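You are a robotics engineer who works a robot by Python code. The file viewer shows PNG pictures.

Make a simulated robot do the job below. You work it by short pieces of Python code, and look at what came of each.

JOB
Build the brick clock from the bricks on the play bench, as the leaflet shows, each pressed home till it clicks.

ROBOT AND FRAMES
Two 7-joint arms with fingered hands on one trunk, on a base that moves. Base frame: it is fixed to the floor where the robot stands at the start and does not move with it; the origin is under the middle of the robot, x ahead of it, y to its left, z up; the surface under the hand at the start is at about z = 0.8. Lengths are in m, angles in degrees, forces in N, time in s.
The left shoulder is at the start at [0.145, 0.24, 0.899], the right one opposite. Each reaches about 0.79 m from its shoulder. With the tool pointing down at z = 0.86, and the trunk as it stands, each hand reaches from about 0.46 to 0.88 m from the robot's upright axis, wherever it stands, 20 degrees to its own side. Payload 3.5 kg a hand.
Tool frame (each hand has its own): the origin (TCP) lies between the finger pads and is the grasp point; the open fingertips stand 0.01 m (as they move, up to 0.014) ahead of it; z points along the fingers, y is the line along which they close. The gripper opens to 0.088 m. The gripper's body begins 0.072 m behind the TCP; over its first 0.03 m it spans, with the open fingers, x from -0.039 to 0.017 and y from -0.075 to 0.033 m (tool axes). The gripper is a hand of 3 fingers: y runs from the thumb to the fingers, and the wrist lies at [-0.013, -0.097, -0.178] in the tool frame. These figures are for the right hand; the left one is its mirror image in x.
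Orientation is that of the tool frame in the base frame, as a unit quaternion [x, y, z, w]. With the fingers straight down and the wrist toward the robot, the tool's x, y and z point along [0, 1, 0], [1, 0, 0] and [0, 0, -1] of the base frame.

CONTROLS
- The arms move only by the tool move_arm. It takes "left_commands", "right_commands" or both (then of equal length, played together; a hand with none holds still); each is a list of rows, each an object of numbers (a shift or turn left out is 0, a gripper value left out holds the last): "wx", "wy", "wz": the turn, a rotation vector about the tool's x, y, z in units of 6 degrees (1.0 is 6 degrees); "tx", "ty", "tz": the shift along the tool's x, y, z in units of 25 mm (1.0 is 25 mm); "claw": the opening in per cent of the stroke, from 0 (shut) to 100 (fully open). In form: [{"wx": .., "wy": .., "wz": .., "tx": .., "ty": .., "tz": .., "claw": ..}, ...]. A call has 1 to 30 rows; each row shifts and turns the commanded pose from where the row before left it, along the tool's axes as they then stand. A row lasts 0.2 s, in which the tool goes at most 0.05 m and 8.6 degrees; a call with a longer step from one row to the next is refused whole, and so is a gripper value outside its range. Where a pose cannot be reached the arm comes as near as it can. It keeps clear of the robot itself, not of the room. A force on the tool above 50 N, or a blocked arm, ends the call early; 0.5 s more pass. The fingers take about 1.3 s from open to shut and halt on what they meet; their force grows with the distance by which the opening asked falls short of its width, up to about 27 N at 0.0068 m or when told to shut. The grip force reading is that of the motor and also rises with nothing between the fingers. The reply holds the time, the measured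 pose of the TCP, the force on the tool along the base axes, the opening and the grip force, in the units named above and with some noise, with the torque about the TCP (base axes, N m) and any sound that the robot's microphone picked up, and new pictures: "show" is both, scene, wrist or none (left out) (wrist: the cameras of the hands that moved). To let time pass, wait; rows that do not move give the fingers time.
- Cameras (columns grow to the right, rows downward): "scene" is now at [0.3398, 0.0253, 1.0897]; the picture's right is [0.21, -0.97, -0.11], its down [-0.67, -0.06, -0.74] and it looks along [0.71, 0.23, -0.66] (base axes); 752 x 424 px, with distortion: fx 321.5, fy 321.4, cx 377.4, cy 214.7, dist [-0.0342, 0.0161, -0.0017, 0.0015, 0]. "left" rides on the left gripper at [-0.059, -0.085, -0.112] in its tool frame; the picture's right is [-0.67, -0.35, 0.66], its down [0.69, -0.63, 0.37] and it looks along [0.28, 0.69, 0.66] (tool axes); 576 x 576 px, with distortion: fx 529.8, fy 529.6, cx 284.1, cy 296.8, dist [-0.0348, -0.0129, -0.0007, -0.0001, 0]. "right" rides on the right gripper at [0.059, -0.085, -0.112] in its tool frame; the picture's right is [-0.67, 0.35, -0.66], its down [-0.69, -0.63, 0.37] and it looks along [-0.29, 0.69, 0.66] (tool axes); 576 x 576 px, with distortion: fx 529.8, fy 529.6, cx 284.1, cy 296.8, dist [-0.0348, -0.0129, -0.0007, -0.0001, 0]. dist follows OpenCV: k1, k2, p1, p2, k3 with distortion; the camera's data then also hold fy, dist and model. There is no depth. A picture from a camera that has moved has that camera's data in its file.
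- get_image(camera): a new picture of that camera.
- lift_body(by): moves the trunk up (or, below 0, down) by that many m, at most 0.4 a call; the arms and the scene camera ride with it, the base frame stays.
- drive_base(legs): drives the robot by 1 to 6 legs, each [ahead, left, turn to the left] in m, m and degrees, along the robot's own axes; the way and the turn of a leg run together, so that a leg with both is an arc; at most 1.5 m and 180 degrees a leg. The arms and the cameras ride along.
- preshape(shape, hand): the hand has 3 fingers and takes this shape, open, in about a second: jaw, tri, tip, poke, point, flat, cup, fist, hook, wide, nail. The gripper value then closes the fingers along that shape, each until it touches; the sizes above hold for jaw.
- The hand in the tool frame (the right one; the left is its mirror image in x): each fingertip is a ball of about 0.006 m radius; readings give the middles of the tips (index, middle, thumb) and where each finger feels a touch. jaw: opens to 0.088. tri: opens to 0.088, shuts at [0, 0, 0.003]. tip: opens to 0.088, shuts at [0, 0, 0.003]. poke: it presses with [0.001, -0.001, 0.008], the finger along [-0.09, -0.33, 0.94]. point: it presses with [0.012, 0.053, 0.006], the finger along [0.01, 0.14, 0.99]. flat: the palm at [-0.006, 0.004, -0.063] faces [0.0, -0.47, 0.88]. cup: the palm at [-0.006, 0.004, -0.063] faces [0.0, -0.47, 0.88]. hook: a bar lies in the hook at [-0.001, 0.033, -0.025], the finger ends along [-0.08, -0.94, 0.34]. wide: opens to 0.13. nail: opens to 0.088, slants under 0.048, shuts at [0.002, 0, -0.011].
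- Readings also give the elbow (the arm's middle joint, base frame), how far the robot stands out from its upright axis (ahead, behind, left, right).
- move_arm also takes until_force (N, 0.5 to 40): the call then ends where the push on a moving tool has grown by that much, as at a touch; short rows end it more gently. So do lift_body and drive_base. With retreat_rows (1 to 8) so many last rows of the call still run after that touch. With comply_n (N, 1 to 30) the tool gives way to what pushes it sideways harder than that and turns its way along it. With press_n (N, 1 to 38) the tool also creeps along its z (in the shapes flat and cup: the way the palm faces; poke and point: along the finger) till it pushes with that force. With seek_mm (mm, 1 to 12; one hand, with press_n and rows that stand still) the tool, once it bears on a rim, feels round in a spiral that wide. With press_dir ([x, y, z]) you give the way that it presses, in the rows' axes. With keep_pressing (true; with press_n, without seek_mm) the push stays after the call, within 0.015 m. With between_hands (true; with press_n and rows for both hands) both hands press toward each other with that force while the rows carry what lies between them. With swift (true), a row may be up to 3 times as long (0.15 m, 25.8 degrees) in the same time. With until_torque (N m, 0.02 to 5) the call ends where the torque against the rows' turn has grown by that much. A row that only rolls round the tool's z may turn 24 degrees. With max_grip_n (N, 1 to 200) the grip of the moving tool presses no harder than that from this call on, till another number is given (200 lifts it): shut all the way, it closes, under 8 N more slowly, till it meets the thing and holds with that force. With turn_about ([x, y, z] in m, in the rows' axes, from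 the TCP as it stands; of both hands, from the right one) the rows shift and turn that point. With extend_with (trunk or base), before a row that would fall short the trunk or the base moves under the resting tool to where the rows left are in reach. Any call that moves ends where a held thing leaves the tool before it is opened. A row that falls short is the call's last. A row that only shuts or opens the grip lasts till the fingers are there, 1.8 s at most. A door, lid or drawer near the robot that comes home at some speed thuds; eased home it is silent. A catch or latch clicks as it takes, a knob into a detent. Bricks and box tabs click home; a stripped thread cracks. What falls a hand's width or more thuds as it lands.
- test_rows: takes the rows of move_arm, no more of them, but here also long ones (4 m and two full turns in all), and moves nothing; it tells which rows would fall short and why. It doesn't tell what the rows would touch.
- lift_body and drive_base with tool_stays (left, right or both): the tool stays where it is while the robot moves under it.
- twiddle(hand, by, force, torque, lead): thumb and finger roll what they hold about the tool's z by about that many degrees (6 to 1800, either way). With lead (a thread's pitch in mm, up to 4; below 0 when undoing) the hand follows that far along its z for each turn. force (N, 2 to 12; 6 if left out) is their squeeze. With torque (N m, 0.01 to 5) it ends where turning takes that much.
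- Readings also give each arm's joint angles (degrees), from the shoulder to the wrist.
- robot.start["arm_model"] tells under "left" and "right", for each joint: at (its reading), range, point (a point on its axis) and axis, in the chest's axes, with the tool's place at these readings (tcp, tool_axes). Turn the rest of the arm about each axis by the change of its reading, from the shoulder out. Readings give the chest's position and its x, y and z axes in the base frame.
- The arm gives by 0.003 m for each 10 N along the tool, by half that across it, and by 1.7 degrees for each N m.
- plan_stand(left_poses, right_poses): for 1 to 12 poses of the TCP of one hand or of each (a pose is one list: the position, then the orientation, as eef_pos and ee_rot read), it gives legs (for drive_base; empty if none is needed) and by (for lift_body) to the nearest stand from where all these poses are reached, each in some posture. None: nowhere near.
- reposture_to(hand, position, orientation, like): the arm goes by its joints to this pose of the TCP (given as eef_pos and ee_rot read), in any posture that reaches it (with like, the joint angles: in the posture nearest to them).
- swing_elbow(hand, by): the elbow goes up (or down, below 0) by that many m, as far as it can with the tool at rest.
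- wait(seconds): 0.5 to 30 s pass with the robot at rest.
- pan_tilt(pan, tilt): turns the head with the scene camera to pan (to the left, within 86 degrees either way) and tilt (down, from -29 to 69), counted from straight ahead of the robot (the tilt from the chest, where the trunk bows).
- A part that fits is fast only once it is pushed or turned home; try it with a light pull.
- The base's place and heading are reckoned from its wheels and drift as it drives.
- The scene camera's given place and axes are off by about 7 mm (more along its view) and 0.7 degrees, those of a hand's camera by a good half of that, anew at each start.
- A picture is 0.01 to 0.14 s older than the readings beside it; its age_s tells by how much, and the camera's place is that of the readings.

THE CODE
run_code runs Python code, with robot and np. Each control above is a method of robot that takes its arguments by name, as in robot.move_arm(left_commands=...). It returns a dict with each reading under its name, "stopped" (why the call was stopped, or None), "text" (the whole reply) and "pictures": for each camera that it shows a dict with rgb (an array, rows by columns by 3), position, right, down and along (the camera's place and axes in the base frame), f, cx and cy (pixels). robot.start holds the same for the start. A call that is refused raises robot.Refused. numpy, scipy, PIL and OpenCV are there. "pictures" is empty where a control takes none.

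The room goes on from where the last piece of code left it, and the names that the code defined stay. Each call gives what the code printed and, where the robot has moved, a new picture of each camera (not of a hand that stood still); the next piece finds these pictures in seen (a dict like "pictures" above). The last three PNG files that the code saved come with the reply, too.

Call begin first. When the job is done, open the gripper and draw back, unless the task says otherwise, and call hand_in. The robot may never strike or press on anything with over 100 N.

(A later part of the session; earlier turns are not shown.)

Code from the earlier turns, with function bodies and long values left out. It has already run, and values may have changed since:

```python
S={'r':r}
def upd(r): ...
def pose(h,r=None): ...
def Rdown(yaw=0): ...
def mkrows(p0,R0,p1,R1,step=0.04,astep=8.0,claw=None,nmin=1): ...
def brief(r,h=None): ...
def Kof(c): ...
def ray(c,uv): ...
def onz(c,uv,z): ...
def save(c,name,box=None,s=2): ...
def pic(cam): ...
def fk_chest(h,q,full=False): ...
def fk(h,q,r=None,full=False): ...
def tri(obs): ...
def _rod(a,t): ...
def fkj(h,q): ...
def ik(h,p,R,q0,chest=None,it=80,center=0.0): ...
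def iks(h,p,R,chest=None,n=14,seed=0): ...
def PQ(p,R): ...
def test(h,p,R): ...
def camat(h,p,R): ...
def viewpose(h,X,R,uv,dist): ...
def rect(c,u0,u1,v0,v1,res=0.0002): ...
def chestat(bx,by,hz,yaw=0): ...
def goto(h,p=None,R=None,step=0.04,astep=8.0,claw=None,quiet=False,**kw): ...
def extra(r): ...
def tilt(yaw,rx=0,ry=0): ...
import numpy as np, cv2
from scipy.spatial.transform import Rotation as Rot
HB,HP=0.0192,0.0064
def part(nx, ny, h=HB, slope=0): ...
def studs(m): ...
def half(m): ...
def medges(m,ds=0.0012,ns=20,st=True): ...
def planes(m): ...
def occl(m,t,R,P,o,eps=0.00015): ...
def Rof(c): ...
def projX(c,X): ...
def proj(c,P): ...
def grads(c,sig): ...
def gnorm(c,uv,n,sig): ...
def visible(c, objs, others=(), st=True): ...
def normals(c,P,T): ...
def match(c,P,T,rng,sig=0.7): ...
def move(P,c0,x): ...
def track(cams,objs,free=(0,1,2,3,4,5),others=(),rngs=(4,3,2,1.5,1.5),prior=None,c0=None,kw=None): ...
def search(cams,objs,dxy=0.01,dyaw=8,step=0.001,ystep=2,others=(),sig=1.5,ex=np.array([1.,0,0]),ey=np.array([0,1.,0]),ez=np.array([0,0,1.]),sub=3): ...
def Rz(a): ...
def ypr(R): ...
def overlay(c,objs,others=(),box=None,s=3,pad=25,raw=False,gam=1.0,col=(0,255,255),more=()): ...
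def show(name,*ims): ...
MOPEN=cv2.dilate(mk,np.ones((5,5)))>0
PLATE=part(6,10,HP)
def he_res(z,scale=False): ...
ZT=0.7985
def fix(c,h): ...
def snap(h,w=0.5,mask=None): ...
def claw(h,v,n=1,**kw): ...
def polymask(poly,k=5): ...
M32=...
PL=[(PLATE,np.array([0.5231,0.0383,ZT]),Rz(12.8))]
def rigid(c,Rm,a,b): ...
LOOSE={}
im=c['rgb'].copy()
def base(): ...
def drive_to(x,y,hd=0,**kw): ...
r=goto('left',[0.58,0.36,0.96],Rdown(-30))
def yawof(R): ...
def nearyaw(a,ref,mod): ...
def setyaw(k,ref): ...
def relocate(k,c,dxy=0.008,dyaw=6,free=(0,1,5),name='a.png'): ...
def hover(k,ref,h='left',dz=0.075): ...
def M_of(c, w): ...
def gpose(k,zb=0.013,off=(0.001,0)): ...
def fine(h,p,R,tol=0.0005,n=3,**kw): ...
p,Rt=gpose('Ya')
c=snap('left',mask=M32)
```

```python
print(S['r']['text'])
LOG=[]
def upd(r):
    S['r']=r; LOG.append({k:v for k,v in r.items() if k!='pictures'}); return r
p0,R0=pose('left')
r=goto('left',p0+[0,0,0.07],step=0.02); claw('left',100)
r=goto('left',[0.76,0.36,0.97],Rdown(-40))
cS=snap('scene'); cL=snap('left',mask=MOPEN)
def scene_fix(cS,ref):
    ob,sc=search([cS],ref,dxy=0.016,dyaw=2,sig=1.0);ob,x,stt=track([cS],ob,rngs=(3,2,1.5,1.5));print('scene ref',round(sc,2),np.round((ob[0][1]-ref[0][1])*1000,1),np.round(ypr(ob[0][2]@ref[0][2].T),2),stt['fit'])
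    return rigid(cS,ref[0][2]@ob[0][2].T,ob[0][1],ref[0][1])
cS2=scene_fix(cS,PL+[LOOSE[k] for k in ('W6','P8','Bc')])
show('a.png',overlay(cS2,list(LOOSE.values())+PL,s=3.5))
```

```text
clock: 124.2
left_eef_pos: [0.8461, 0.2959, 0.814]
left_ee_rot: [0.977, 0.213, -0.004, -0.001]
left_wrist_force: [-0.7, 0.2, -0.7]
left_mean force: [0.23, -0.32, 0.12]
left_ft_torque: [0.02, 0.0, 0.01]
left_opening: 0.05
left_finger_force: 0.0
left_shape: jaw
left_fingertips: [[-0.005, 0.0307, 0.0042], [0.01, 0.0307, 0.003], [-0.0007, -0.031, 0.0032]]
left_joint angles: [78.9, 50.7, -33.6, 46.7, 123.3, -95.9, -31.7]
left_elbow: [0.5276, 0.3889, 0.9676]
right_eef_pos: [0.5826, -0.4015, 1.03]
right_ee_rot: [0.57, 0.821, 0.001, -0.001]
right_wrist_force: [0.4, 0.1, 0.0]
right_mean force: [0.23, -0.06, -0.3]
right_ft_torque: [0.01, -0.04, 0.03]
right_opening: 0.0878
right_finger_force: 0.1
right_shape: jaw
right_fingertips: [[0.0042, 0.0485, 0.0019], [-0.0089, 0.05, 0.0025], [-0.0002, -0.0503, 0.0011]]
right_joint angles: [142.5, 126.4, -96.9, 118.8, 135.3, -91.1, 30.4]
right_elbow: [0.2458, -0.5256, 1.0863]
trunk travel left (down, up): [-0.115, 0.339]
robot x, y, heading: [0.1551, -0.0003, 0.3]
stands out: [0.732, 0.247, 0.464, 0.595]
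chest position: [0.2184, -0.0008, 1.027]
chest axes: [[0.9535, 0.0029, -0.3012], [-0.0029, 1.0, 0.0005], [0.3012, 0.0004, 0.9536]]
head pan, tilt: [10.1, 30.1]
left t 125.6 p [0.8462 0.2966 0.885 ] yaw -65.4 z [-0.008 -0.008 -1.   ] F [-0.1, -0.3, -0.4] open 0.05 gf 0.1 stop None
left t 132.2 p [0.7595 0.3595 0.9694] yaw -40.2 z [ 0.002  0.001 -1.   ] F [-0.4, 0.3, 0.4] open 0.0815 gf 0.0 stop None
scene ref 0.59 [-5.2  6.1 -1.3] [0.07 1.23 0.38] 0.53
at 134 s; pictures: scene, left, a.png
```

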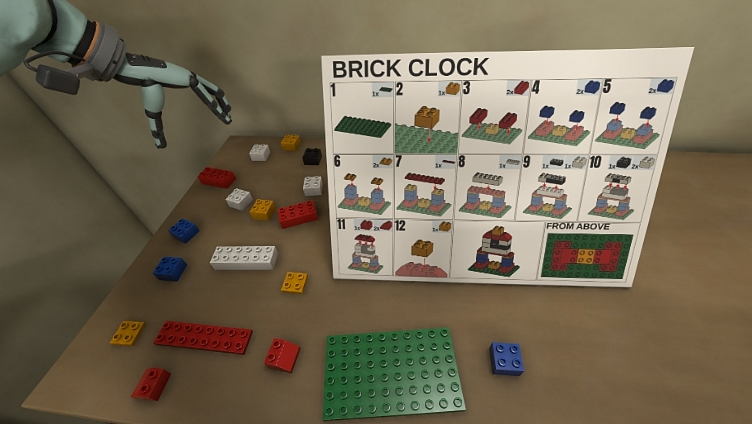

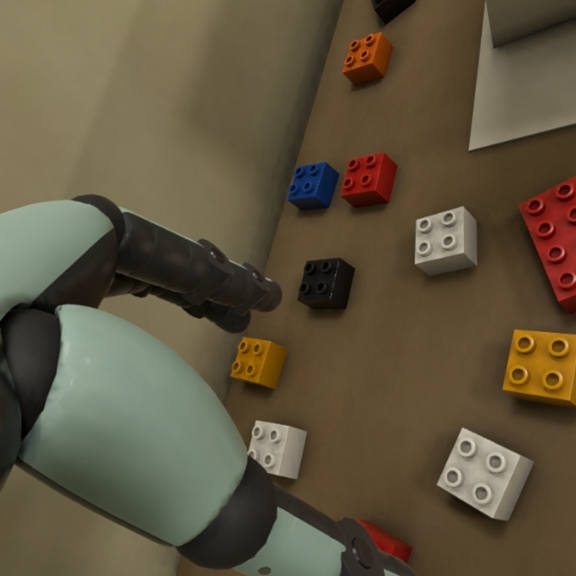

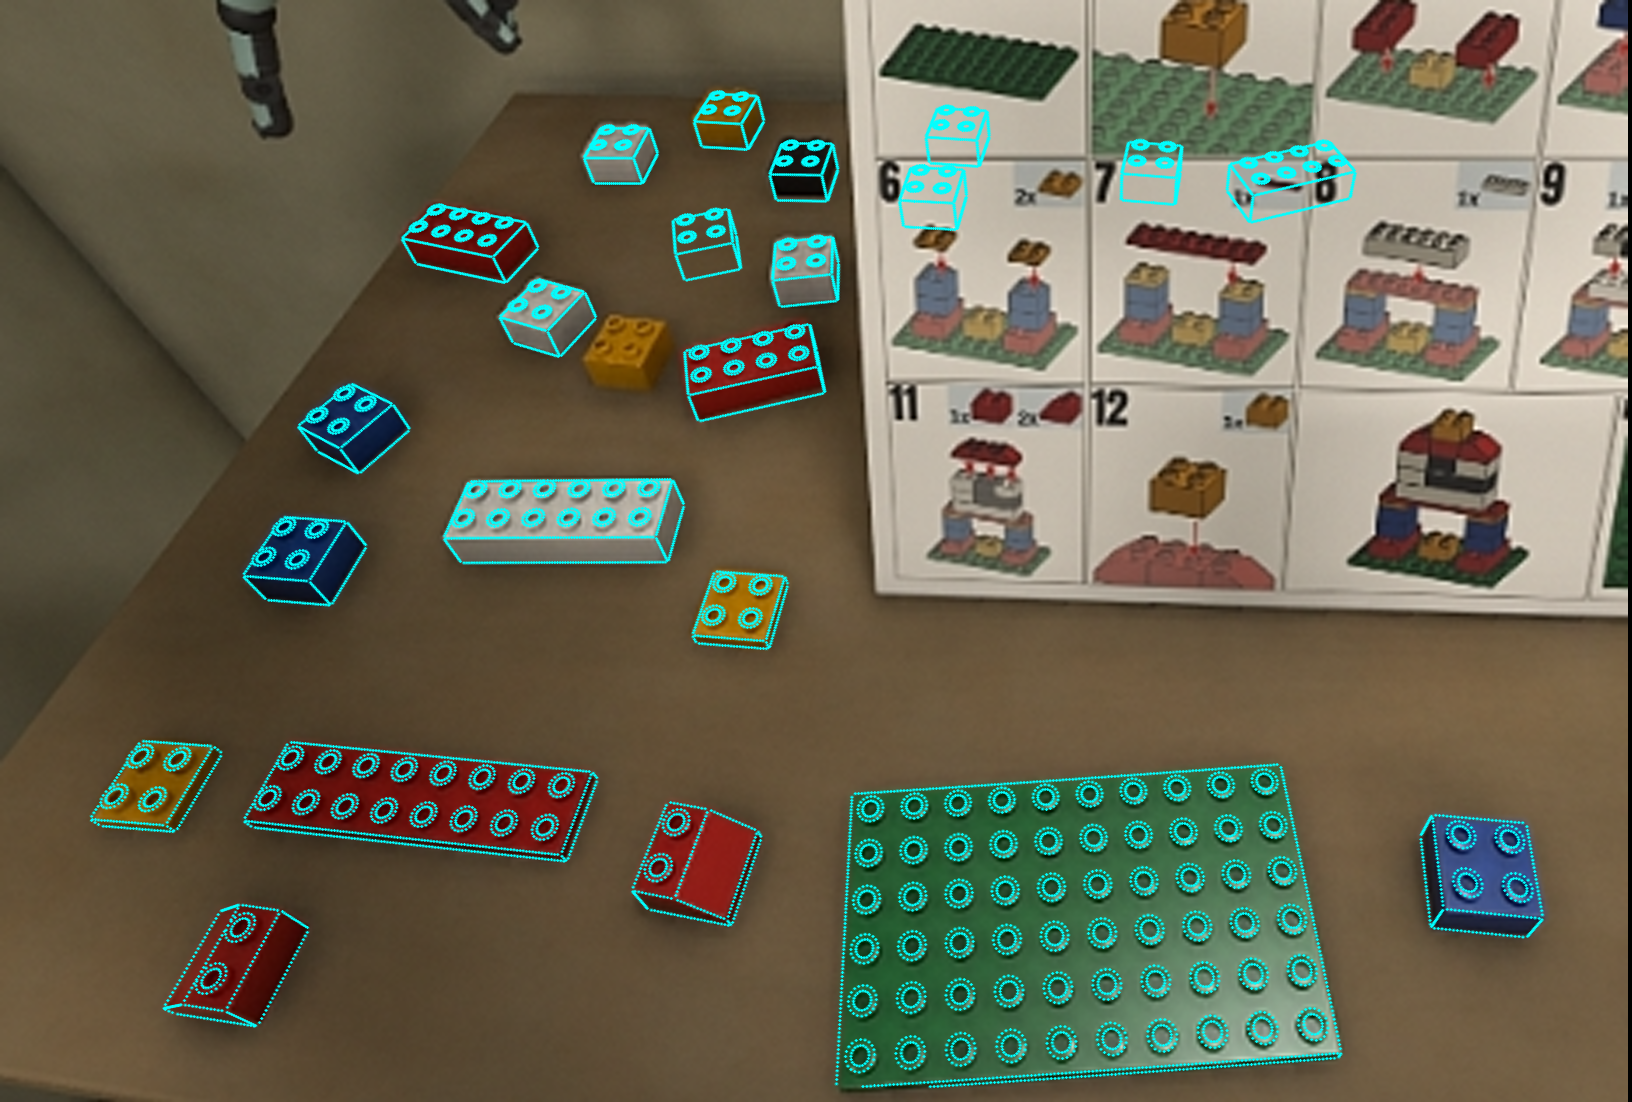

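```python
for l in LOG: print(l['clock'],l['left_eef_pos'],l['left_opening'],l['left_finger_force'],l['left_fingertips'],l['left_joint angles'],l['left_wrist_force'])
print(LOG[1]['text'])
r=claw('left',100,n=4); print(r['clock'],r['left_opening'],r['left_fingertips'])
t=onz(cL,[(538,362)],ZT+0.023)[0];t[2]=ZT;LOOSE['Ya']=(part(2,2),t,Rz(0)); relocate('Ya',cL,dxy=0.01,dyaw=45)
for k in ('Bd','R2','Or','K2','Wb','Wa','Yb','Wc','Ra'): relocate(k,cL,dxy=0.01,name=None)
show('a.png',overlay(cL,list(LOOSE.values()),s=2))
```

```text
125.6 [0.8462, 0.2966, 0.885] 0.05 0.1 [[-0.005, 0.0307, 0.0042], [0.01, 0.0307, 0.003], [-0.0007, -0.031, 0.0032]] [85.5, 52.9, -33.3, 46.5, 127.5, -103.8, -24.5] [-0.1, -0.3, -0.4]
130.7 [0.8462, 0.2966, 0.8849] 0.0815 0.1 [[-0.0048, 0.0459, 0.0026], [0.0102, 0.0493, 0.0036], [0.0001, -0.0496, 0.0009]] [85.5, 52.9, -33.3, 46.6, 127.5, -103.8, -24.5] [-0.2, 0.1, -0.2]
132.2 [0.7595, 0.3595, 0.9694] 0.0815 0.0 [[-0.0048, 0.0459, 0.0026], [0.0102, 0.0493, 0.0036], [0.0001, -0.0496, 0.0009]] [75.5, 82.6, -32.5, 83.8, 129.1, -90.9, 7.5] [-0.4, 0.3, 0.4]
132.8 [0.759, 0.3597, 0.9696] 0.0815 0.0 [[-0.0048, 0.0459, 0.0026], [0.0102, 0.0493, 0.0036], [0.0001, -0.0496, 0.0009]] [75.6, 82.6, -32.6, 83.8, 129.2, -91.0, 7.4] [0.5, -0.3, 0.1]
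133.6 [0.7593, 0.3605, 0.9692] 0.0815 0.0 [[-0.0048, 0.0459, 0.0026], [0.0102, 0.0493, 0.0036], [0.0001, -0.0496, 0.0009]] [75.5, 82.6, -32.5, 83.8, 129.2, -91.0, 7.4] [0.0, 0.1, -0.3]
clock: 130.7
left_eef_pos: [0.8462, 0.2966, 0.8849]
left_ee_rot: [0.977, 0.213, -0.005, 0.003]
left_wrist_force: [-0.2, 0.1, -0.2]
left_mean force: [0.02, 0.1, -0.01]
left_ft_torque: [-0.03, 0.03, 0.0]
left_opening: 0.0815
left_finger_force: 0.1
left_shape: jaw
left_fingertips: [[-0.0048, 0.0459, 0.0026], [0.0102, 0.0493, 0.0036], [0.0001, -0.0496, 0.0009]]
left_joint angles: [85.5, 52.9, -33.3, 46.6, 127.5, -103.8, -24.5]
left_elbow: [0.5342, 0.3887, 1.0017]
right_eef_pos: [0.5826, -0.4015, 1.03]
right_ee_rot: [0.57, 0.821, 0.001, -0.001]
right_wrist_force: [-0.1, 0.4, 0.0]
right_mean force: [-0.1, -0.02, 0.17]
right_ft_torque: [-0.02, 0.01, -0.04]
right_opening: 0.0878
right_finger_force: 0.1
right_shape: jaw
right_fingertips: [[0.0042, 0.0485, 0.0019], [-0.0089, 0.05, 0.0025], [-0.0002, -0.0503, 0.0011]]
right_joint angles: [142.5, 126.4, -96.9, 118.8, 135.3, -91.1, 30.4]
right_elbow: [0.2458, -0.5256, 1.0863]
left joints allow a turn about the tool's z of: [10.0, -170.0]
trunk travel left (down, up): [-0.115, 0.339]
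robot x, y, heading: [0.1551, -0.0003, 0.3]
stands out: [0.735, 0.247, 0.465, 0.595]
chest position: [0.2184, -0.0008, 1.027]
chest axes: [[0.9535, 0.0029, -0.3012], [-0.0029, 1.0, 0.0005], [0.3012, 0.0004, 0.9535]]
head pan, tilt: [10.1, 30.1]
136.7 0.0815 [[-0.0048, 0.0459, 0.0026], [0.0102, 0.0493, 0.0036], [0.0001, -0.0496, 0.0009]]
Ya at [0.7548 0.3024 0.7985] yaw -0.4 moved [ 0.3 -0.7  0. ] sc 0.73 0.7 268
Bd at [0.9592 0.175  0.7985] yaw -1.6 moved [-4.8 -1.   0. ] sc 0.62 0.6 328
R2 at [0.902  0.1771 0.7985] yaw 1.5 moved [-0.   0.1  0. ] sc 0.65 0.55 331
Or at [0.9402 0.0539 0.7985] yaw -1.1 moved [-0.1  0.2  0. ] sc 0.63 0.62 324
K2 at [0.915  0.2606 0.7985] yaw 3.2 moved [-3.3 -1.   0. ] sc 0.59 0.49 334
Wb at [0.8268 0.2307 0.7985] yaw 12.3 moved [-3.5 -1.4  0. ] sc 0.72 0.67 346
Wa at [0.775  0.3593 0.7985] yaw -12.6 moved [-2.3 -1.5  0. ] sc 0.77 0.76 347
Yb at [0.96   0.3254 0.7985] yaw -1.4 moved [-5.5 -2.1  0. ] sc 0.66 0.51 334
Wc at [0.9176 0.381  0.7985] yaw 4.7 moved [-4.5 -2.4  0. ] sc 0.71 0.64 176
Ra at [0.7524 0.2352 0.7985] yaw -62.1 moved [-0.7  0.4  0. ] sc 0.70 0.7 285
at 137 s; pictures: scene, a.png
```

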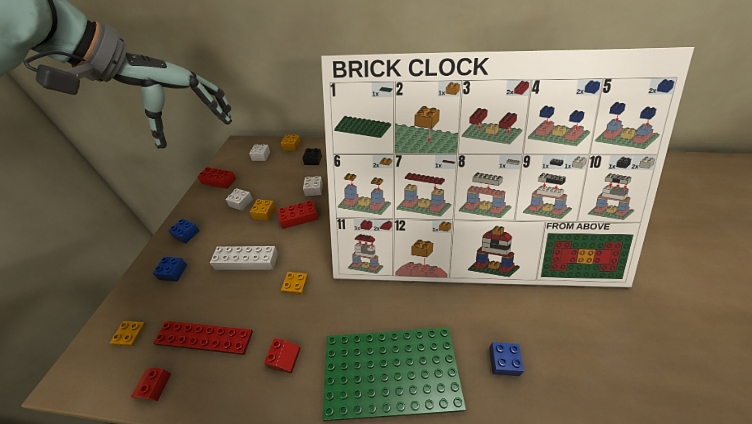

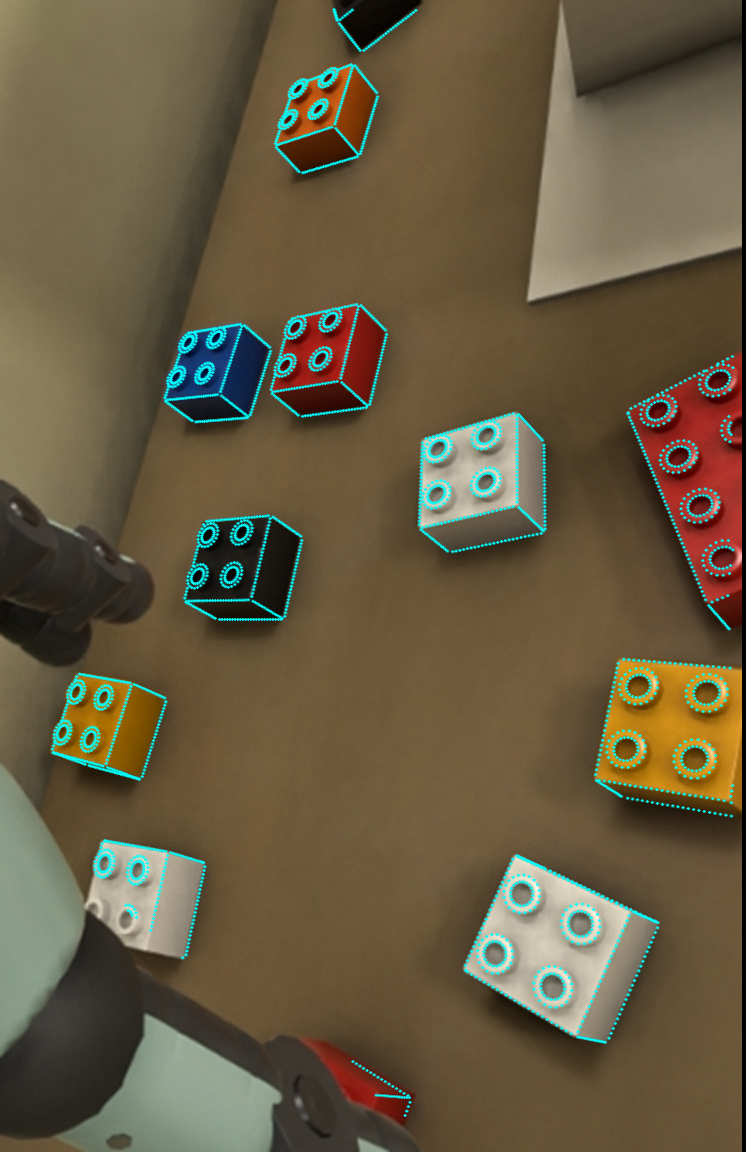

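```python
def handmask(c,h='left'):
    # thumb and fingers as capsules from the tip readings, plus the fixed body
    mk=np.zeros((576,576),np.uint8);sx=1 if h=='left' else -1
    body=np.array([(0,205),(70,193),(100,189),(125,202),(128,300),(160,322),(215,375),(245,435),(250,465),(272,480),(270,520),(240,560),(200,562),(178,545),(20,465),(0,495)])
    if h=='right': body=np.c_[575-body[:,0]-7,body[:,1]]
    cv2.fillPoly(mk,[body.astype(np.int32)],1)
    W=c['tp']+c['tR'].apply(c['tips']);uv=proj(c,W);d=(W-c['position'])@Rof(c)[2]
    st=[(110,230),(110,290),(235,515)]
    for u,dd,s0,r0 in zip(uv,d,st,(36,30,45)):
        s0=np.array(s0,float)
        if h=='right': s0[0]=568-s0[0]
        r1=530*0.0072/dd
        for t in np.linspace(0,1,20):
            q=s0*(1-t)+u*t;cv2.circle(mk,(int(q[0]),int(q[1])),int(r0*(1-t)+r1*t+7*np.sin(np.pi*t)),1,-1)
    return mk>0
def snap(h,w=0.5,mask='auto'):
    r=upd(robot.wait(seconds=w)) if w else S['r']
    if w: extra(r)
    c=fix(pic(h),h);c['mask']=None
    if h!='scene':
        c['tp'],c['tR']=pose(h,r); c['tips']=np.array(r[h+'_fingertips']); c['q']=r[h+'_joint angles']; c['open']=r[h+'_opening']
        c['mask']=handmask(c,h) if isinstance(mask,str) else mask
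    return c
class Abort(Exception): pass
def approach(k,ref,h='left',zb=0.013,opn=None,dz=0.075,off=(0.001,0)):
    a=setyaw(k,ref);m,t,R=LOOSE[k];p0,_=pose(h)
    w=m['nx']*0.016;opn=opn or min(100,(w+0.018)/0.088*100)
    goto(h,[t[0],t[1],max(p0[2],ZT+dz)],Rdown(a),quiet=True,claw=opn)
    r=goto(h,t+[0,0,dz],Rdown(a));print(r[h+'_joint angles'])
    if S['short']: raise Abort('short')
    c=snap(h)
    if relocate(k,c)['fit']<0.35: raise Abort('not seen')
    p,Rt=gpose(k,zb,off);p1=p.copy();p1[2]=ZT+m['h']+0.022
    fine(h,p1,Rt,tol=0.001,n=2)
    c=snap(h)
    if relocate(k,c,dxy=0.003,dyaw=0)['fit']<0.35: raise Abort('not seen')
    p,Rt=gpose(k,zb,off)
    r=fine(h,p,Rt,tol=0.001,n=2,until_force=4)
    c=snap(h);stt=relocate(k,c,dxy=0)
    print('brick in tool',np.round(c['tR'].inv().apply(LOOSE[k][1]-c['tp'])*1000,1),'tips',c['tips'].tolist())
    if stt['fit']<0.3 or r['stopped']: raise Abort('check')
    return c
c=approach('Ya',0)
im=c['rgb'].copy(); im[c['mask']]=im[c['mask']]*0.6+np.array([100,0,0]); save(im,'b.png',s=1.5)
```

```text
left t 142.1 p [0.7546 0.3027 0.874 ] yaw -0.5 z [ 0.  0. -1.] F [-0.1, -0.4, 0.4] open 0.049 gf 0.2 stop None
[73.4, 81.9, -46.8, 108.6, 89.0, -80.7, 71.3]
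Ya at [0.7543 0.3021 0.7985] yaw -0.1 moved [-0.4 -0.3  0. ] sc 0.70 0.72 346
fine 1 [ 1.2  0.3 -0.4] [ 0.16 -0.32 -0.19] F [0.1, 1.2, 0.8] None
Ya at [0.7548 0.3028 0.7985] yaw -0.2 moved [0.5 0.7 0. ] sc 0.68 0.64 300
fine 1 [ 1.6  0.5 -0.2] [-0.41 -0.24  0.38] F [-0.1, -0.1, 0.6] None
Ya at [0.7556 0.3029 0.7985] yaw -0.1 moved [0.8 0.  0. ] sc 0.00 0.61 300
brick in tool [ 0.7 -0.8 15.8] tips [[-0.0051, 0.0314, 0.0034], [0.0105, 0.031, 0.0027], [-0.0001, -0.0322, 0.0021]]
at 149 s; pictures: scene, left, a.png, b.png
```

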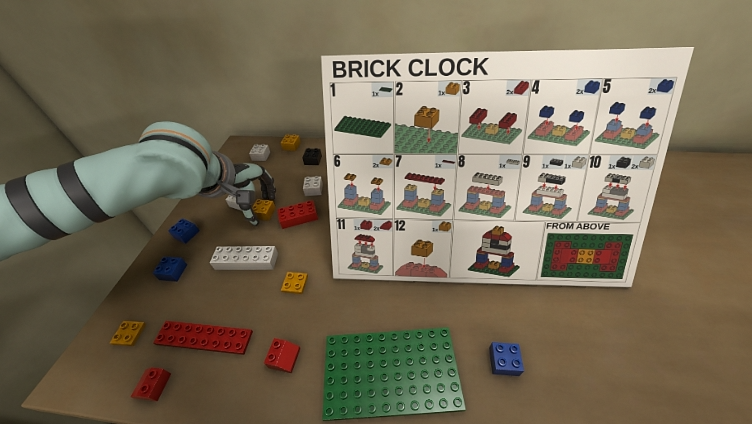

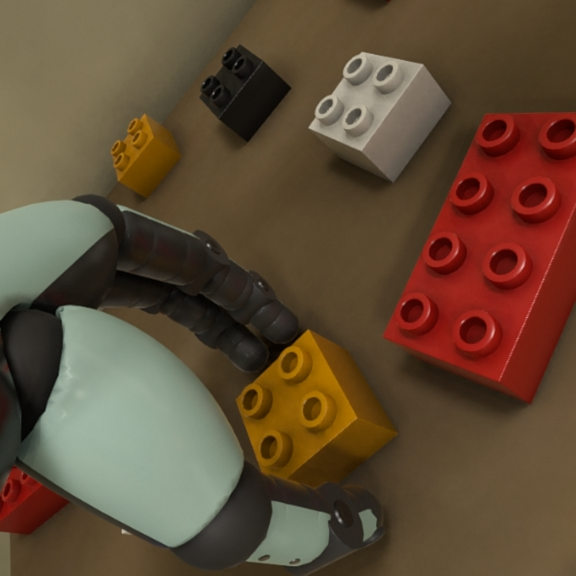

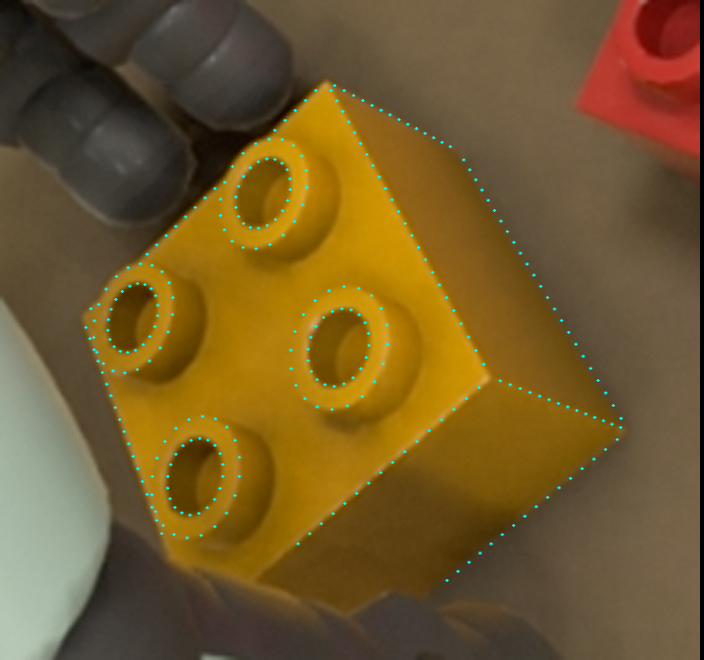

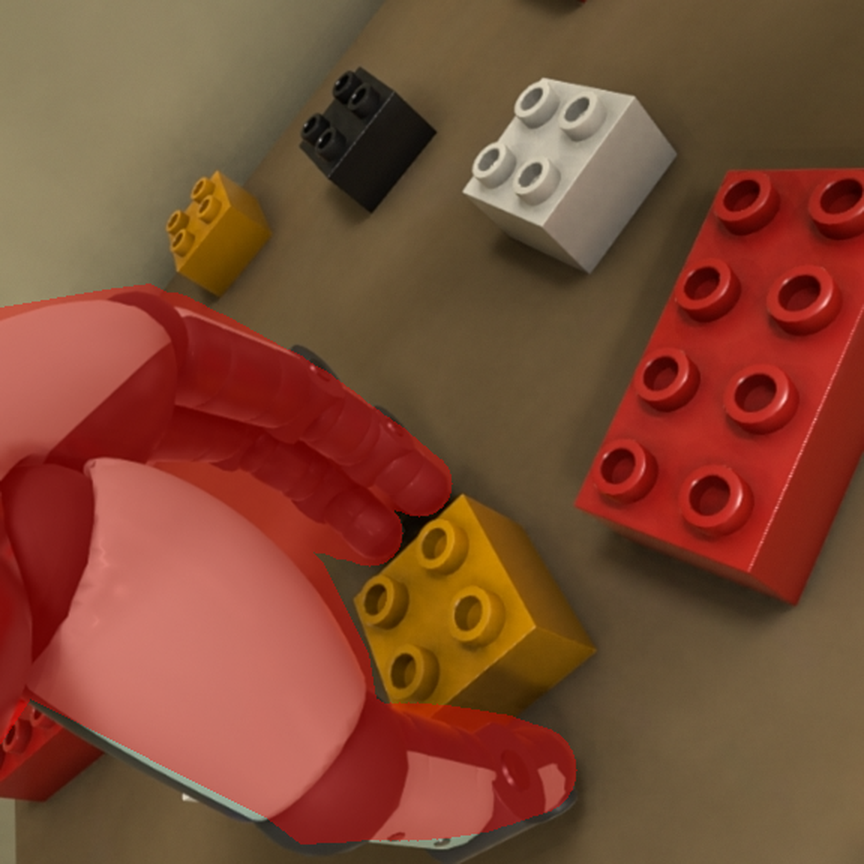

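```python
HELD={}
def world_held(c,h='left'):
    k,m,t,R=HELD[h];T=c['tR'].as_matrix();return (m,c['tp']+T@t,T@R)
def set_held(c,k,o,h='left'):
    T=c['tR'].as_matrix();HELD[h]=(k,o[0],T.T@(o[1]-c['tp']),T.T@o[2])
FLIP=Rdown(0).as_matrix()
def inhand(c,h='left',name='a.png',srch=0.0,others=(),prior=(0.003,0.003,0.003,0.1,0.1,0.1)):
    o=[world_held(c,h)];sc=0
    if srch: o,sc=search([c],o,dxy=srch,dyaw=4,others=others)
    o,x,stt=track([c],o,rngs=(8,6,4,3,2,1.5,1.5),prior=prior,c0=o[0][1]+o[0][2]@[0,0,o[0][0]['h']*0.7],others=others)
    set_held(c,HELD[h][0],o[0],h);k,m,t,R=HELD[h]
    print('in hand',k,np.round(t*1000,1),'ypr',np.round(ypr(FLIP@R),1),'fit',stt['fit'],stt['n'])
    if name: show(name,overlay(c,o,others,s=-700,gam=0.8))
    return stt
def grab(k,c,h='left',close=None,lift=0.05,**kw):
    m=LOOSE[k][0];close=max(0,(m['nx']*0.016-0.014)/0.088*100) if close is None else close
    set_held(c,k,LOOSE[k],h)
    r=claw(h,close,**kw);brief(r,h);print(r[h+'_fingertips'])
    p0,R0=pose(h);r=goto(h,p0+[0,0,lift],step=0.012)
    c=snap(h);stt=inhand(c,h,srch=0.003);print(c['tips'].tolist())
    if stt['fit']<0.3: raise Abort('not in hand')
    del LOOSE[k];return c
c=grab('Ya',c)
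print(S['r']['text'])
```

```text
>> left_touch: [[-0.0072, 0.0152, 0.0024], [0.0088, 0.0157, 0.0033], [0.0001, -0.0161, 0.0027]]
left t 150.4 p [0.7564 0.3023 0.8143] yaw 0.2 z [ 0.004 -0.007 -1.   ] F [0.1, -0.1, -0.2] open 0.0231 gf 25.4 stop None
[[-0.0068, 0.0183, 0.0025], [0.0085, 0.018, 0.0032], [0.0001, -0.0197, 0.0027]]
  >> left_touch: [[-0.0056, 0.0146, 0.0024], [0.0087, 0.0161, 0.003], [-0.0003, -0.0162, 0.0016]]
left t 151.8 p [0.7554 0.3005 0.8652] yaw 0.2 z [ 0.006 -0.008 -1.   ] F [-0.2, 0.2, 0.0] open 0.0231 gf 19.7 stop None
  >> left_touch: [[-0.0054, 0.0148, 0.0034], [0.0091, 0.0164, 0.0032], [0.0003, -0.0161, 0.0015]]
in hand Ya [ 1.6 -0.2 17.9] ypr [-0.8  0.2  1.1] fit 0.6 200
[[-0.0046, 0.0183, 0.003], [0.0085, 0.018, 0.0032], [0.0001, -0.0197, 0.0027]]
clock: 152.3
left_eef_pos: [0.7554, 0.3005, 0.8649]
left_ee_rot: [0.706, 0.708, -0.001, 0.004]
left_wrist_force: [-0.3, 0.2, 0.3]
left_mean force: [0.08, -0.23, 0.18]
left_ft_torque: [-0.05, -0.01, -0.01]
left_opening: 0.0232
left_finger_force: 20.5
left_shape: jaw
left_fingertips: [[-0.0046, 0.0183, 0.003], [0.0085, 0.018, 0.0032], [0.0001, -0.0197, 0.0027]]
left_touch: [[-0.0054, 0.0148, 0.0034], [0.0091, 0.0164, 0.0032], [0.0003, -0.0161, 0.0015]]
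left_joint angles: [71.9, 81.4, -46.7, 108.9, 87.0, -79.7, 72.2]
left_elbow: [0.4308, 0.495, 1.0242]
right_eef_pos: [0.5821, -0.4011, 1.0301]
right_ee_rot: [0.57, 0.821, 0.001, -0.001]
right_wrist_force: [0.3, 0.2, 0.6]
right_mean force: [0.09, 0.25, 0.32]
right_ft_torque: [0.02, 0.02, 0.03]
right_opening: 0.0878
right_finger_force: 0.0
right_shape: jaw
right_fingertips: [[0.0042, 0.0485, 0.0019], [-0.0089, 0.05, 0.0025], [-0.0002, -0.0503, 0.0011]]
right_joint angles: [142.6, 126.3, -96.6, 118.6, 135.6, -91.5, 30.6]
right_elbow: [0.2462, -0.5265, 1.0842]
trunk travel left (down, up): [-0.115, 0.339]
robot x, y, heading: [0.1551, -0.0003, 0.3]
stands out: [0.652, 0.247, 0.561, 0.595]
chest position: [0.2184, 0.0003, 1.0256]
chest axes: [[0.9529, 0.0028, -0.3032], [-0.0029, 1.0, 0.0003], [0.3032, 0.0006, 0.9529]]
head pan, tilt: [10.1, 30.1]
at 152 s; pictures: scene, left, a.png
```

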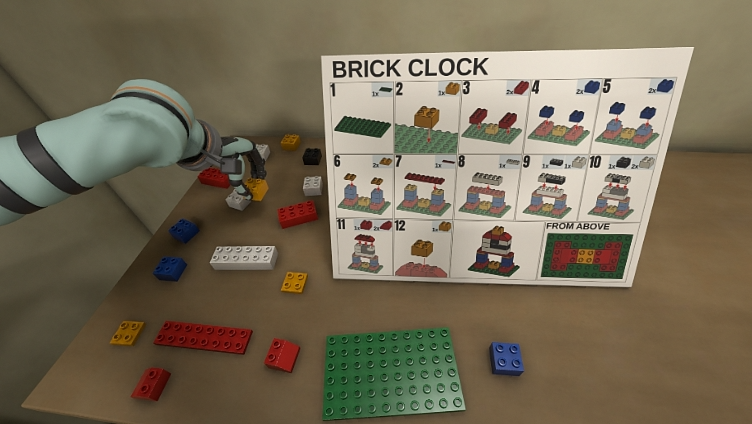

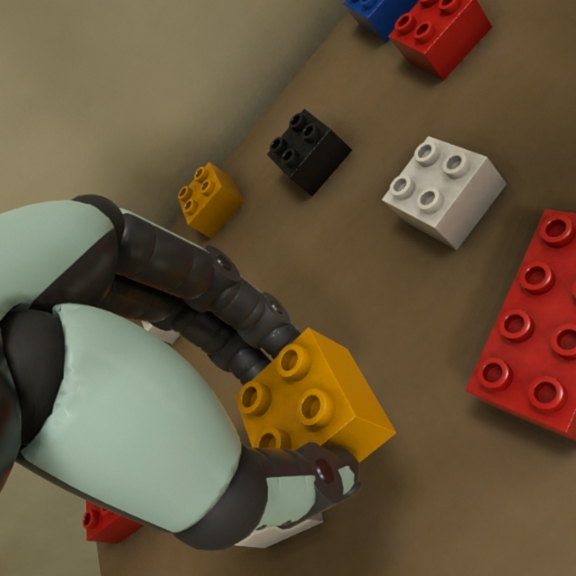

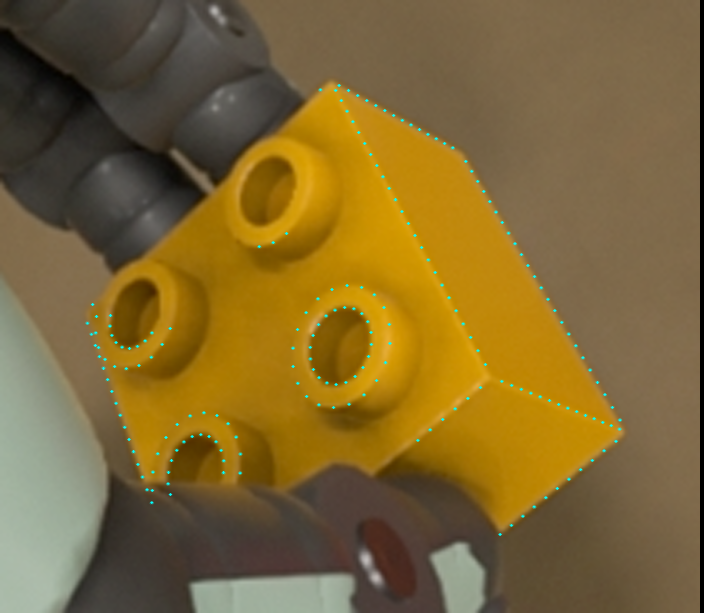

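```python
def handmask(c,h='left',hold=False):
    mk=np.zeros((576,576),np.uint8)
    body=np.array([(0,205),(70,193),(100,189),(125,202),(128,300),(160,322),(213,377),(240,435),(246,462),(270,480),(270,520),(240,560),(200,562),(178,545),(20,465),(0,495)])
    if h=='right': body=np.c_[568-body[:,0],body[:,1]]
    cv2.fillPoly(mk,[body.astype(np.int32)],1)
    W=c['tp']+c['tR'].apply(c['tips']);uv=proj(c,W);d=(W-c['position'])@Rof(c)[2]
    st=[(110,230),(110,290),(235,515 if c['open']>0.045 else 495)]
    for i,(u,dd,s0,r0) in enumerate(zip(uv,d,st,(36,30,45))):
        if hold and i<2: continue
        s0=np.array(s0,float)
        if h=='right': s0[0]=568-s0[0]
        r1=530*0.0072/dd
        for t in np.linspace(0,1,20):
            q=s0*(1-t)+u*t;cv2.circle(mk,(int(q[0]),int(q[1])),int(r0*(1-t)+r1*t+7*np.sin(np.pi*t)),1,-1)
    return mk>0
def heldview(c):
    c2=dict(c);c2['mask']=handmask(c,c['cam'],True);return c2
_inhand=inhand
def inhand(c,h='left',**kw): return _inhand(heldview(c),h,**kw)
for i in range(3):
    c=snap('left');inhand(c,prior=(0.01,0.01,0.01,0.1,0.1,0.1))
# the build, in the plate's frame (x away from robot, y to the left)
Z0=HP
PLAN={'Y1':(part(2,2),0,0,Z0),'RL':(part(4,2),0,3,Z0),'RR':(part(4,2),0,-3,Z0),
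 'BL1':(part(2,2),0,3,Z0+HB),'BR1':(part(2,2),0,-3,Z0+HB),'BL2':(part(2,2),0,3,Z0+2*HB),'BR2':(part(2,2),0,-3,Z0+2*HB),
 'PL':(part(2,2,HP),0,3,Z0+3*HB),'PR':(part(2,2,HP),0,-3,Z0+3*HB),'P8':(part(2,8,HP),0,0,Z0+3*HB+HP),'W6':(part(2,6),0,0,Z0+3*HB+2*HP),
 'W9':(part(2,2),0,2,Z0+4*HB+2*HP),'K9':(part(2,4),0,-1,Z0+4*HB+2*HP),
 'W10L':(part(2,2),0,2,Z0+5*HB+2*HP),'K10':(part(2,2),0,0,Z0+5*HB+2*HP),'W10R':(part(2,2),0,-2,Z0+5*HB+2*HP),
 'SL':(part(2,2,HB,1),0,2,Z0+6*HB+2*HP),'R11':(part(2,2),0,0,Z0+6*HB+2*HP),'SR':(part(2,2,HB,-1),0,-2,Z0+6*HB+2*HP),'Y12':(part(2,2),0,0,Z0+7*HB+2*HP)}
BUILT=[];PP=[PL[0][1].copy(),PL[0][2].copy()]
def slot(s):
    m,i,j,z=PLAN[s];return (m,PP[0]+PP[1]@[i*0.016,j*0.016,z],PP[1].copy())
def built(): return [(PLATE,PP[0].copy(),PP[1].copy())]+[slot(s) for s in BUILT]
def findbuild(c,others=(),dxy=0.0,free=(0,1,2,5),dyaw=2):
    o=built();sc=0
    if dxy: o,sc=search([c],o,dxy=dxy,dyaw=dyaw,others=others)
    o,x,stt=track([c],o,free=free,others=others,rngs=(5,4,3,2,1.5,1.5))
    print('build',np.round(o[0][1]*1000,1),np.round(ypr(o[0][2]),2),'moved',np.round((o[0][1]-PP[0])*1000,1),'fit',stt['fit'],stt['n'])
    if stt['fit']>0.3: PP[0],PP[1]=o[0][1],o[0][2]
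    return stt
def tool_for(s,dz,h='left',level=True):
    k,m,t,R=HELD[h];_,ts,Rs=slot(s)
    Rt=Rs@R.T;return ts+[0,0,dz]-Rt@t,Rot.from_matrix(Rt)
def relerr(c,s,h='left'):
    m,t,R=world_held(c,h);_,ts,Rs=slot(s);e=Rs.T@(t-ts);a=ypr(Rs.T@R)
    print('  brick vs slot (mm)',np.round(e*1000,2),'ypr',np.round(a,1));return e,a
r=goto('left',[0.68,0.30,0.93],Rdown(5))
drive_to(0.0,0)
p,Rt=tool_for('Y1',0.03)
r=goto('left',[p[0],p[1],0.92],Rt);r=goto('left',p,Rt);print(r['left_joint angles'])
c=snap('left');inhand(c);findbuild(c,[world_held(c)],dxy=0.007);relerr(c,'Y1')
show('b.png',overlay(c,built(),s=2,more=[([world_held(c)],(255,0,255))],others=[world_held(c)]))
```

```text
>> left_touch: [[-0.0053, 0.0148, 0.0027], [0.0093, 0.0158, 0.0032], [0.0003, -0.0158, 0.0022]]
in hand Ya [ 1.7  0.2 18.3] ypr [-0.9  0.2  1.1] fit 0.64 255
  >> left_touch: [[-0.0053, 0.0153, 0.0026], [0.0084, 0.0153, 0.0029], [-0.0003, -0.0165, 0.0016]]
in hand Ya [ 1.7  0.2 18.3] ypr [-0.9  0.2  1.1] fit 0.63 256
  >> left_touch: [[-0.0052, 0.0165, 0.0033], [0.0089, 0.0154, 0.0034], [-0.0005, -0.0156, 0.0017]]
in hand Ya [ 1.2  0.1 18.3] ypr [0.1 0.3 1.2] fit 0.59 254
  >> left_touch: [[-0.0053, 0.0157, 0.0032], [0.0099, 0.0146, 0.0032], [-0.0009, -0.0161, 0.0017]]
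left t 154.8 p [0.6804 0.3007 0.9299] yaw 4.5 z [ 0.007  0.002 -1.   ] F [-0.1, 0.1, -0.6] open 0.0235 gf 21.7 stop None
  >> left_touch: [[-0.0044, 0.0156, 0.0032], [0.0101, 0.0151, 0.0027], [-0.0011, -0.0163, 0.0016]]
base [-0.0017, 0.0013, -0.1] None
  >> left_touch: [[-0.006, 0.0152, 0.0031], [0.0087, 0.0162, 0.0035], [-0.0004, -0.0159, 0.0015]]
left t 159.1 p [0.5216 0.0352 0.9184] yaw 12.8 z [ 0.008 -0.016 -1.   ] F [0.4, -0.3, -0.1] open 0.0236 gf 22.7 stop None
  >> left_touch: [[-0.0063, 0.0148, 0.0032], [0.0094, 0.0164, 0.0027], [0.0004, -0.0157, 0.0016]]
left t 160.0 p [0.5256 0.0377 0.8541] yaw 12.8 z [ 0.008 -0.016 -1.   ] F [0.2, -0.3, 0.5] open 0.0236 gf 22.7 stop None
[100.8, 43.7, -72.1, 115.9, 96.6, -122.3, 146.3]
  >> left_touch: [[-0.0064, 0.015, 0.0034], [0.0083, 0.0161, 0.0026], [0.0002, -0.0156, 0.0015]]
in hand Ya [ 1.6 -1.  16.6] ypr [-2.1  0.5  1.4] fit 0.62 254
build [523.5  37.7 798. ] [12.76  0.    0.  ] moved [ 0.4 -0.6 -0.5] fit 0.62 1387
  brick vs slot (mm) [ 1.06  0.76 33.05] ypr [-2.1  0.3  0.4]
at 160 s; pictures: scene, right, left, a.png, b.png
```

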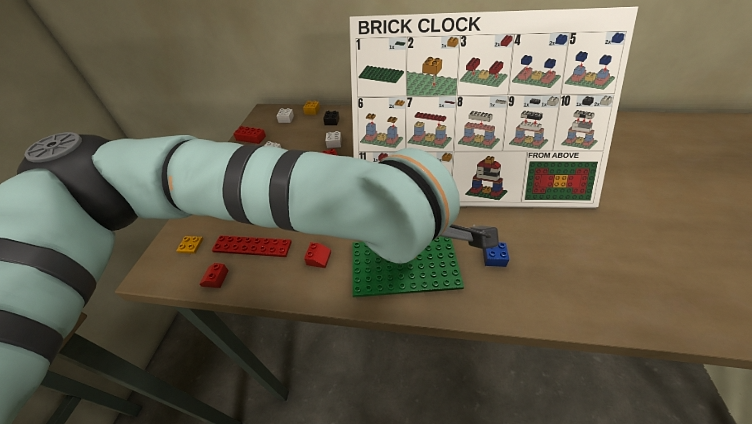

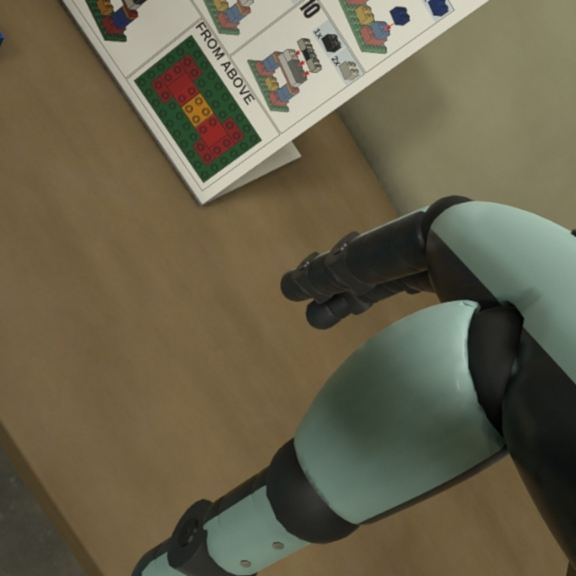

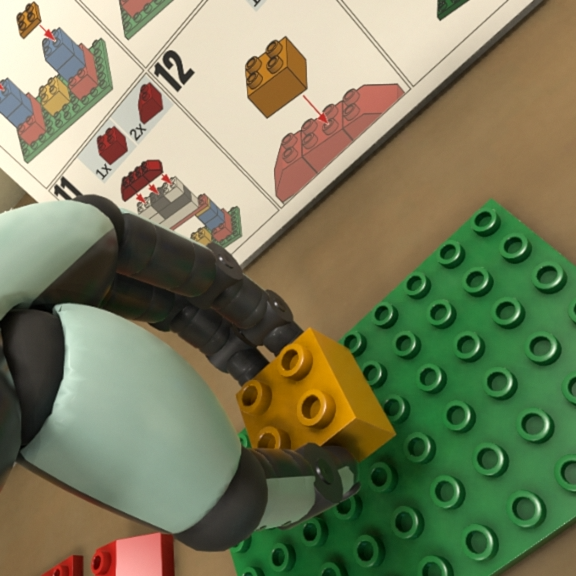

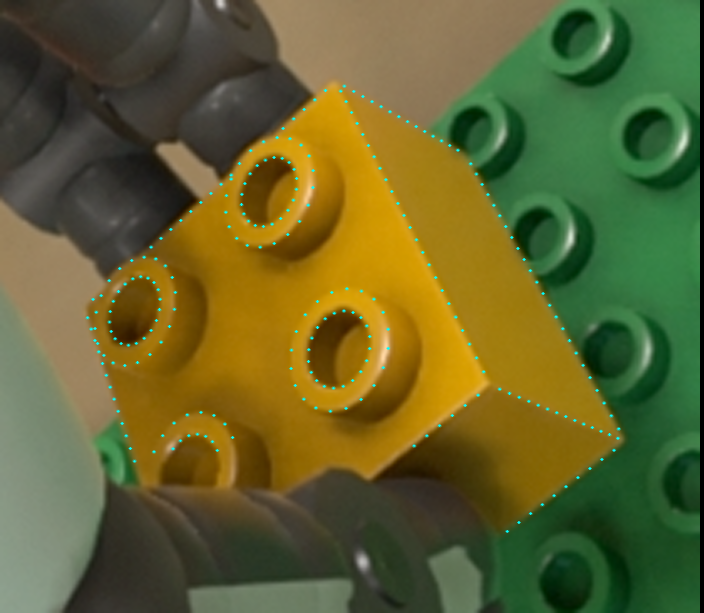

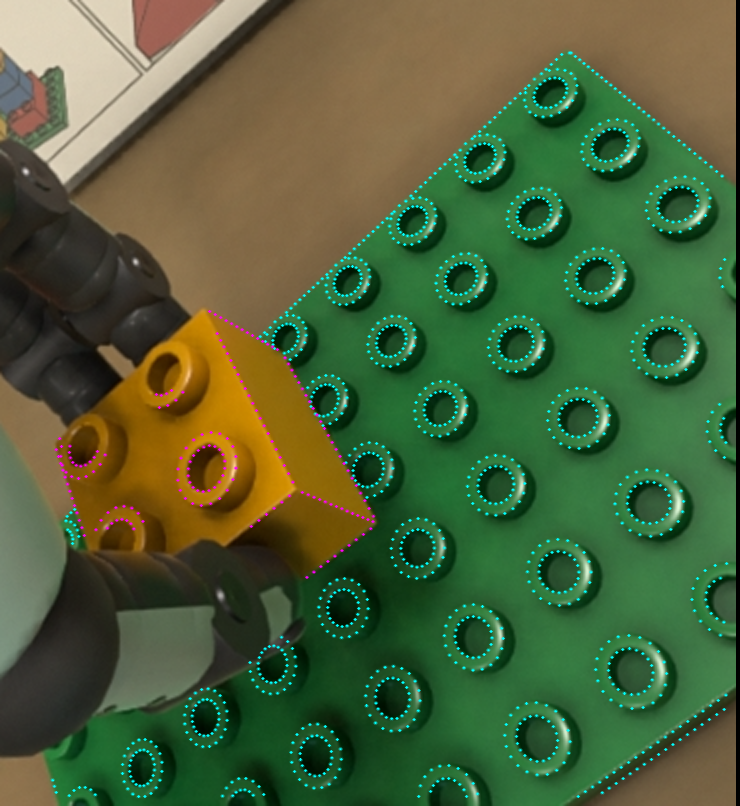

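```python
print(test('right',[0.55,-0.2,0.885],Rdown(72)))
r=goto('right',[0.52,-0.27,0.95],Rdown(55));r=goto('right',[0.55,-0.2,0.885],Rdown(72));print(r['right_joint angles'])
cR=snap('right')
oth=[world_held(c)]
ref=built()+[LOOSE[k] for k in ('Sa','Bc')]
ob,sc=search([cR],ref,dxy=0.012,dyaw=2,others=oth);ob,x,stt=track([cR],ob,others=oth,rngs=(5,4,3,2,1.5,1.5));print(sc,ob[0][1]-PP[0],ypr(ob[0][2]),stt)
cR2=rigid(cR,PP[1]@ob[0][2].T,ob[0][1],PP[0])
show('b.png',overlay(cR2,ref,s=3,more=[(oth,(255,0,255))],others=oth))
```

```text
every row is in reach
right fingertips at the last pose, as now bent (base frame): [[0.561, -0.151, 0.885], [0.574, -0.154, 0.884], [0.535, -0.246, 0.886]]
  >> left_touch: [[-0.0039, 0.0161, 0.0027], [0.0101, 0.0153, 0.0026], [0.0004, -0.0158, 0.0021]]
right t 162.6 p [ 0.5214 -0.2681  0.9519] yaw 55.0 z [ 0.006 -0.002 -1.   ] F [-0.1, 1.3, 0.6] open 0.0878 gf 0.0 stop None
  >> left_touch: [[-0.0039, 0.0162, 0.0028], [0.0102, 0.0158, 0.0032], [0.0014, -0.0151, 0.0008]]
right t 163.7 p [ 0.5492 -0.2002  0.885 ] yaw 72.2 z [-0.002 -0.002 -1.   ] F [0.2, -0.2, 0.7] open 0.0878 gf 0.0 stop None
[121.5, 81.4, -106.7, 103.3, 147.8, -52.0, -31.6]
  >> left_touch: [[-0.0046, 0.0155, 0.003], [0.0099, 0.0159, 0.0031], [0.0012, -0.0162, 0.0016]]
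0.5830613842175946 [-0.00252822 -0.00267831  0.00033985] [12.94847511  0.5613905   0.56980391] {'n': 2413, 'fit': 0.49, 'rms': 0.42, 'sd': array([9.79575424e-05, 3.45616740e-04, 2.24834613e-04, 1.83419111e-03,
       2.11676487e-03, 1.38476884e-03])}
at 164 s; pictures: scene, right, b.png
```

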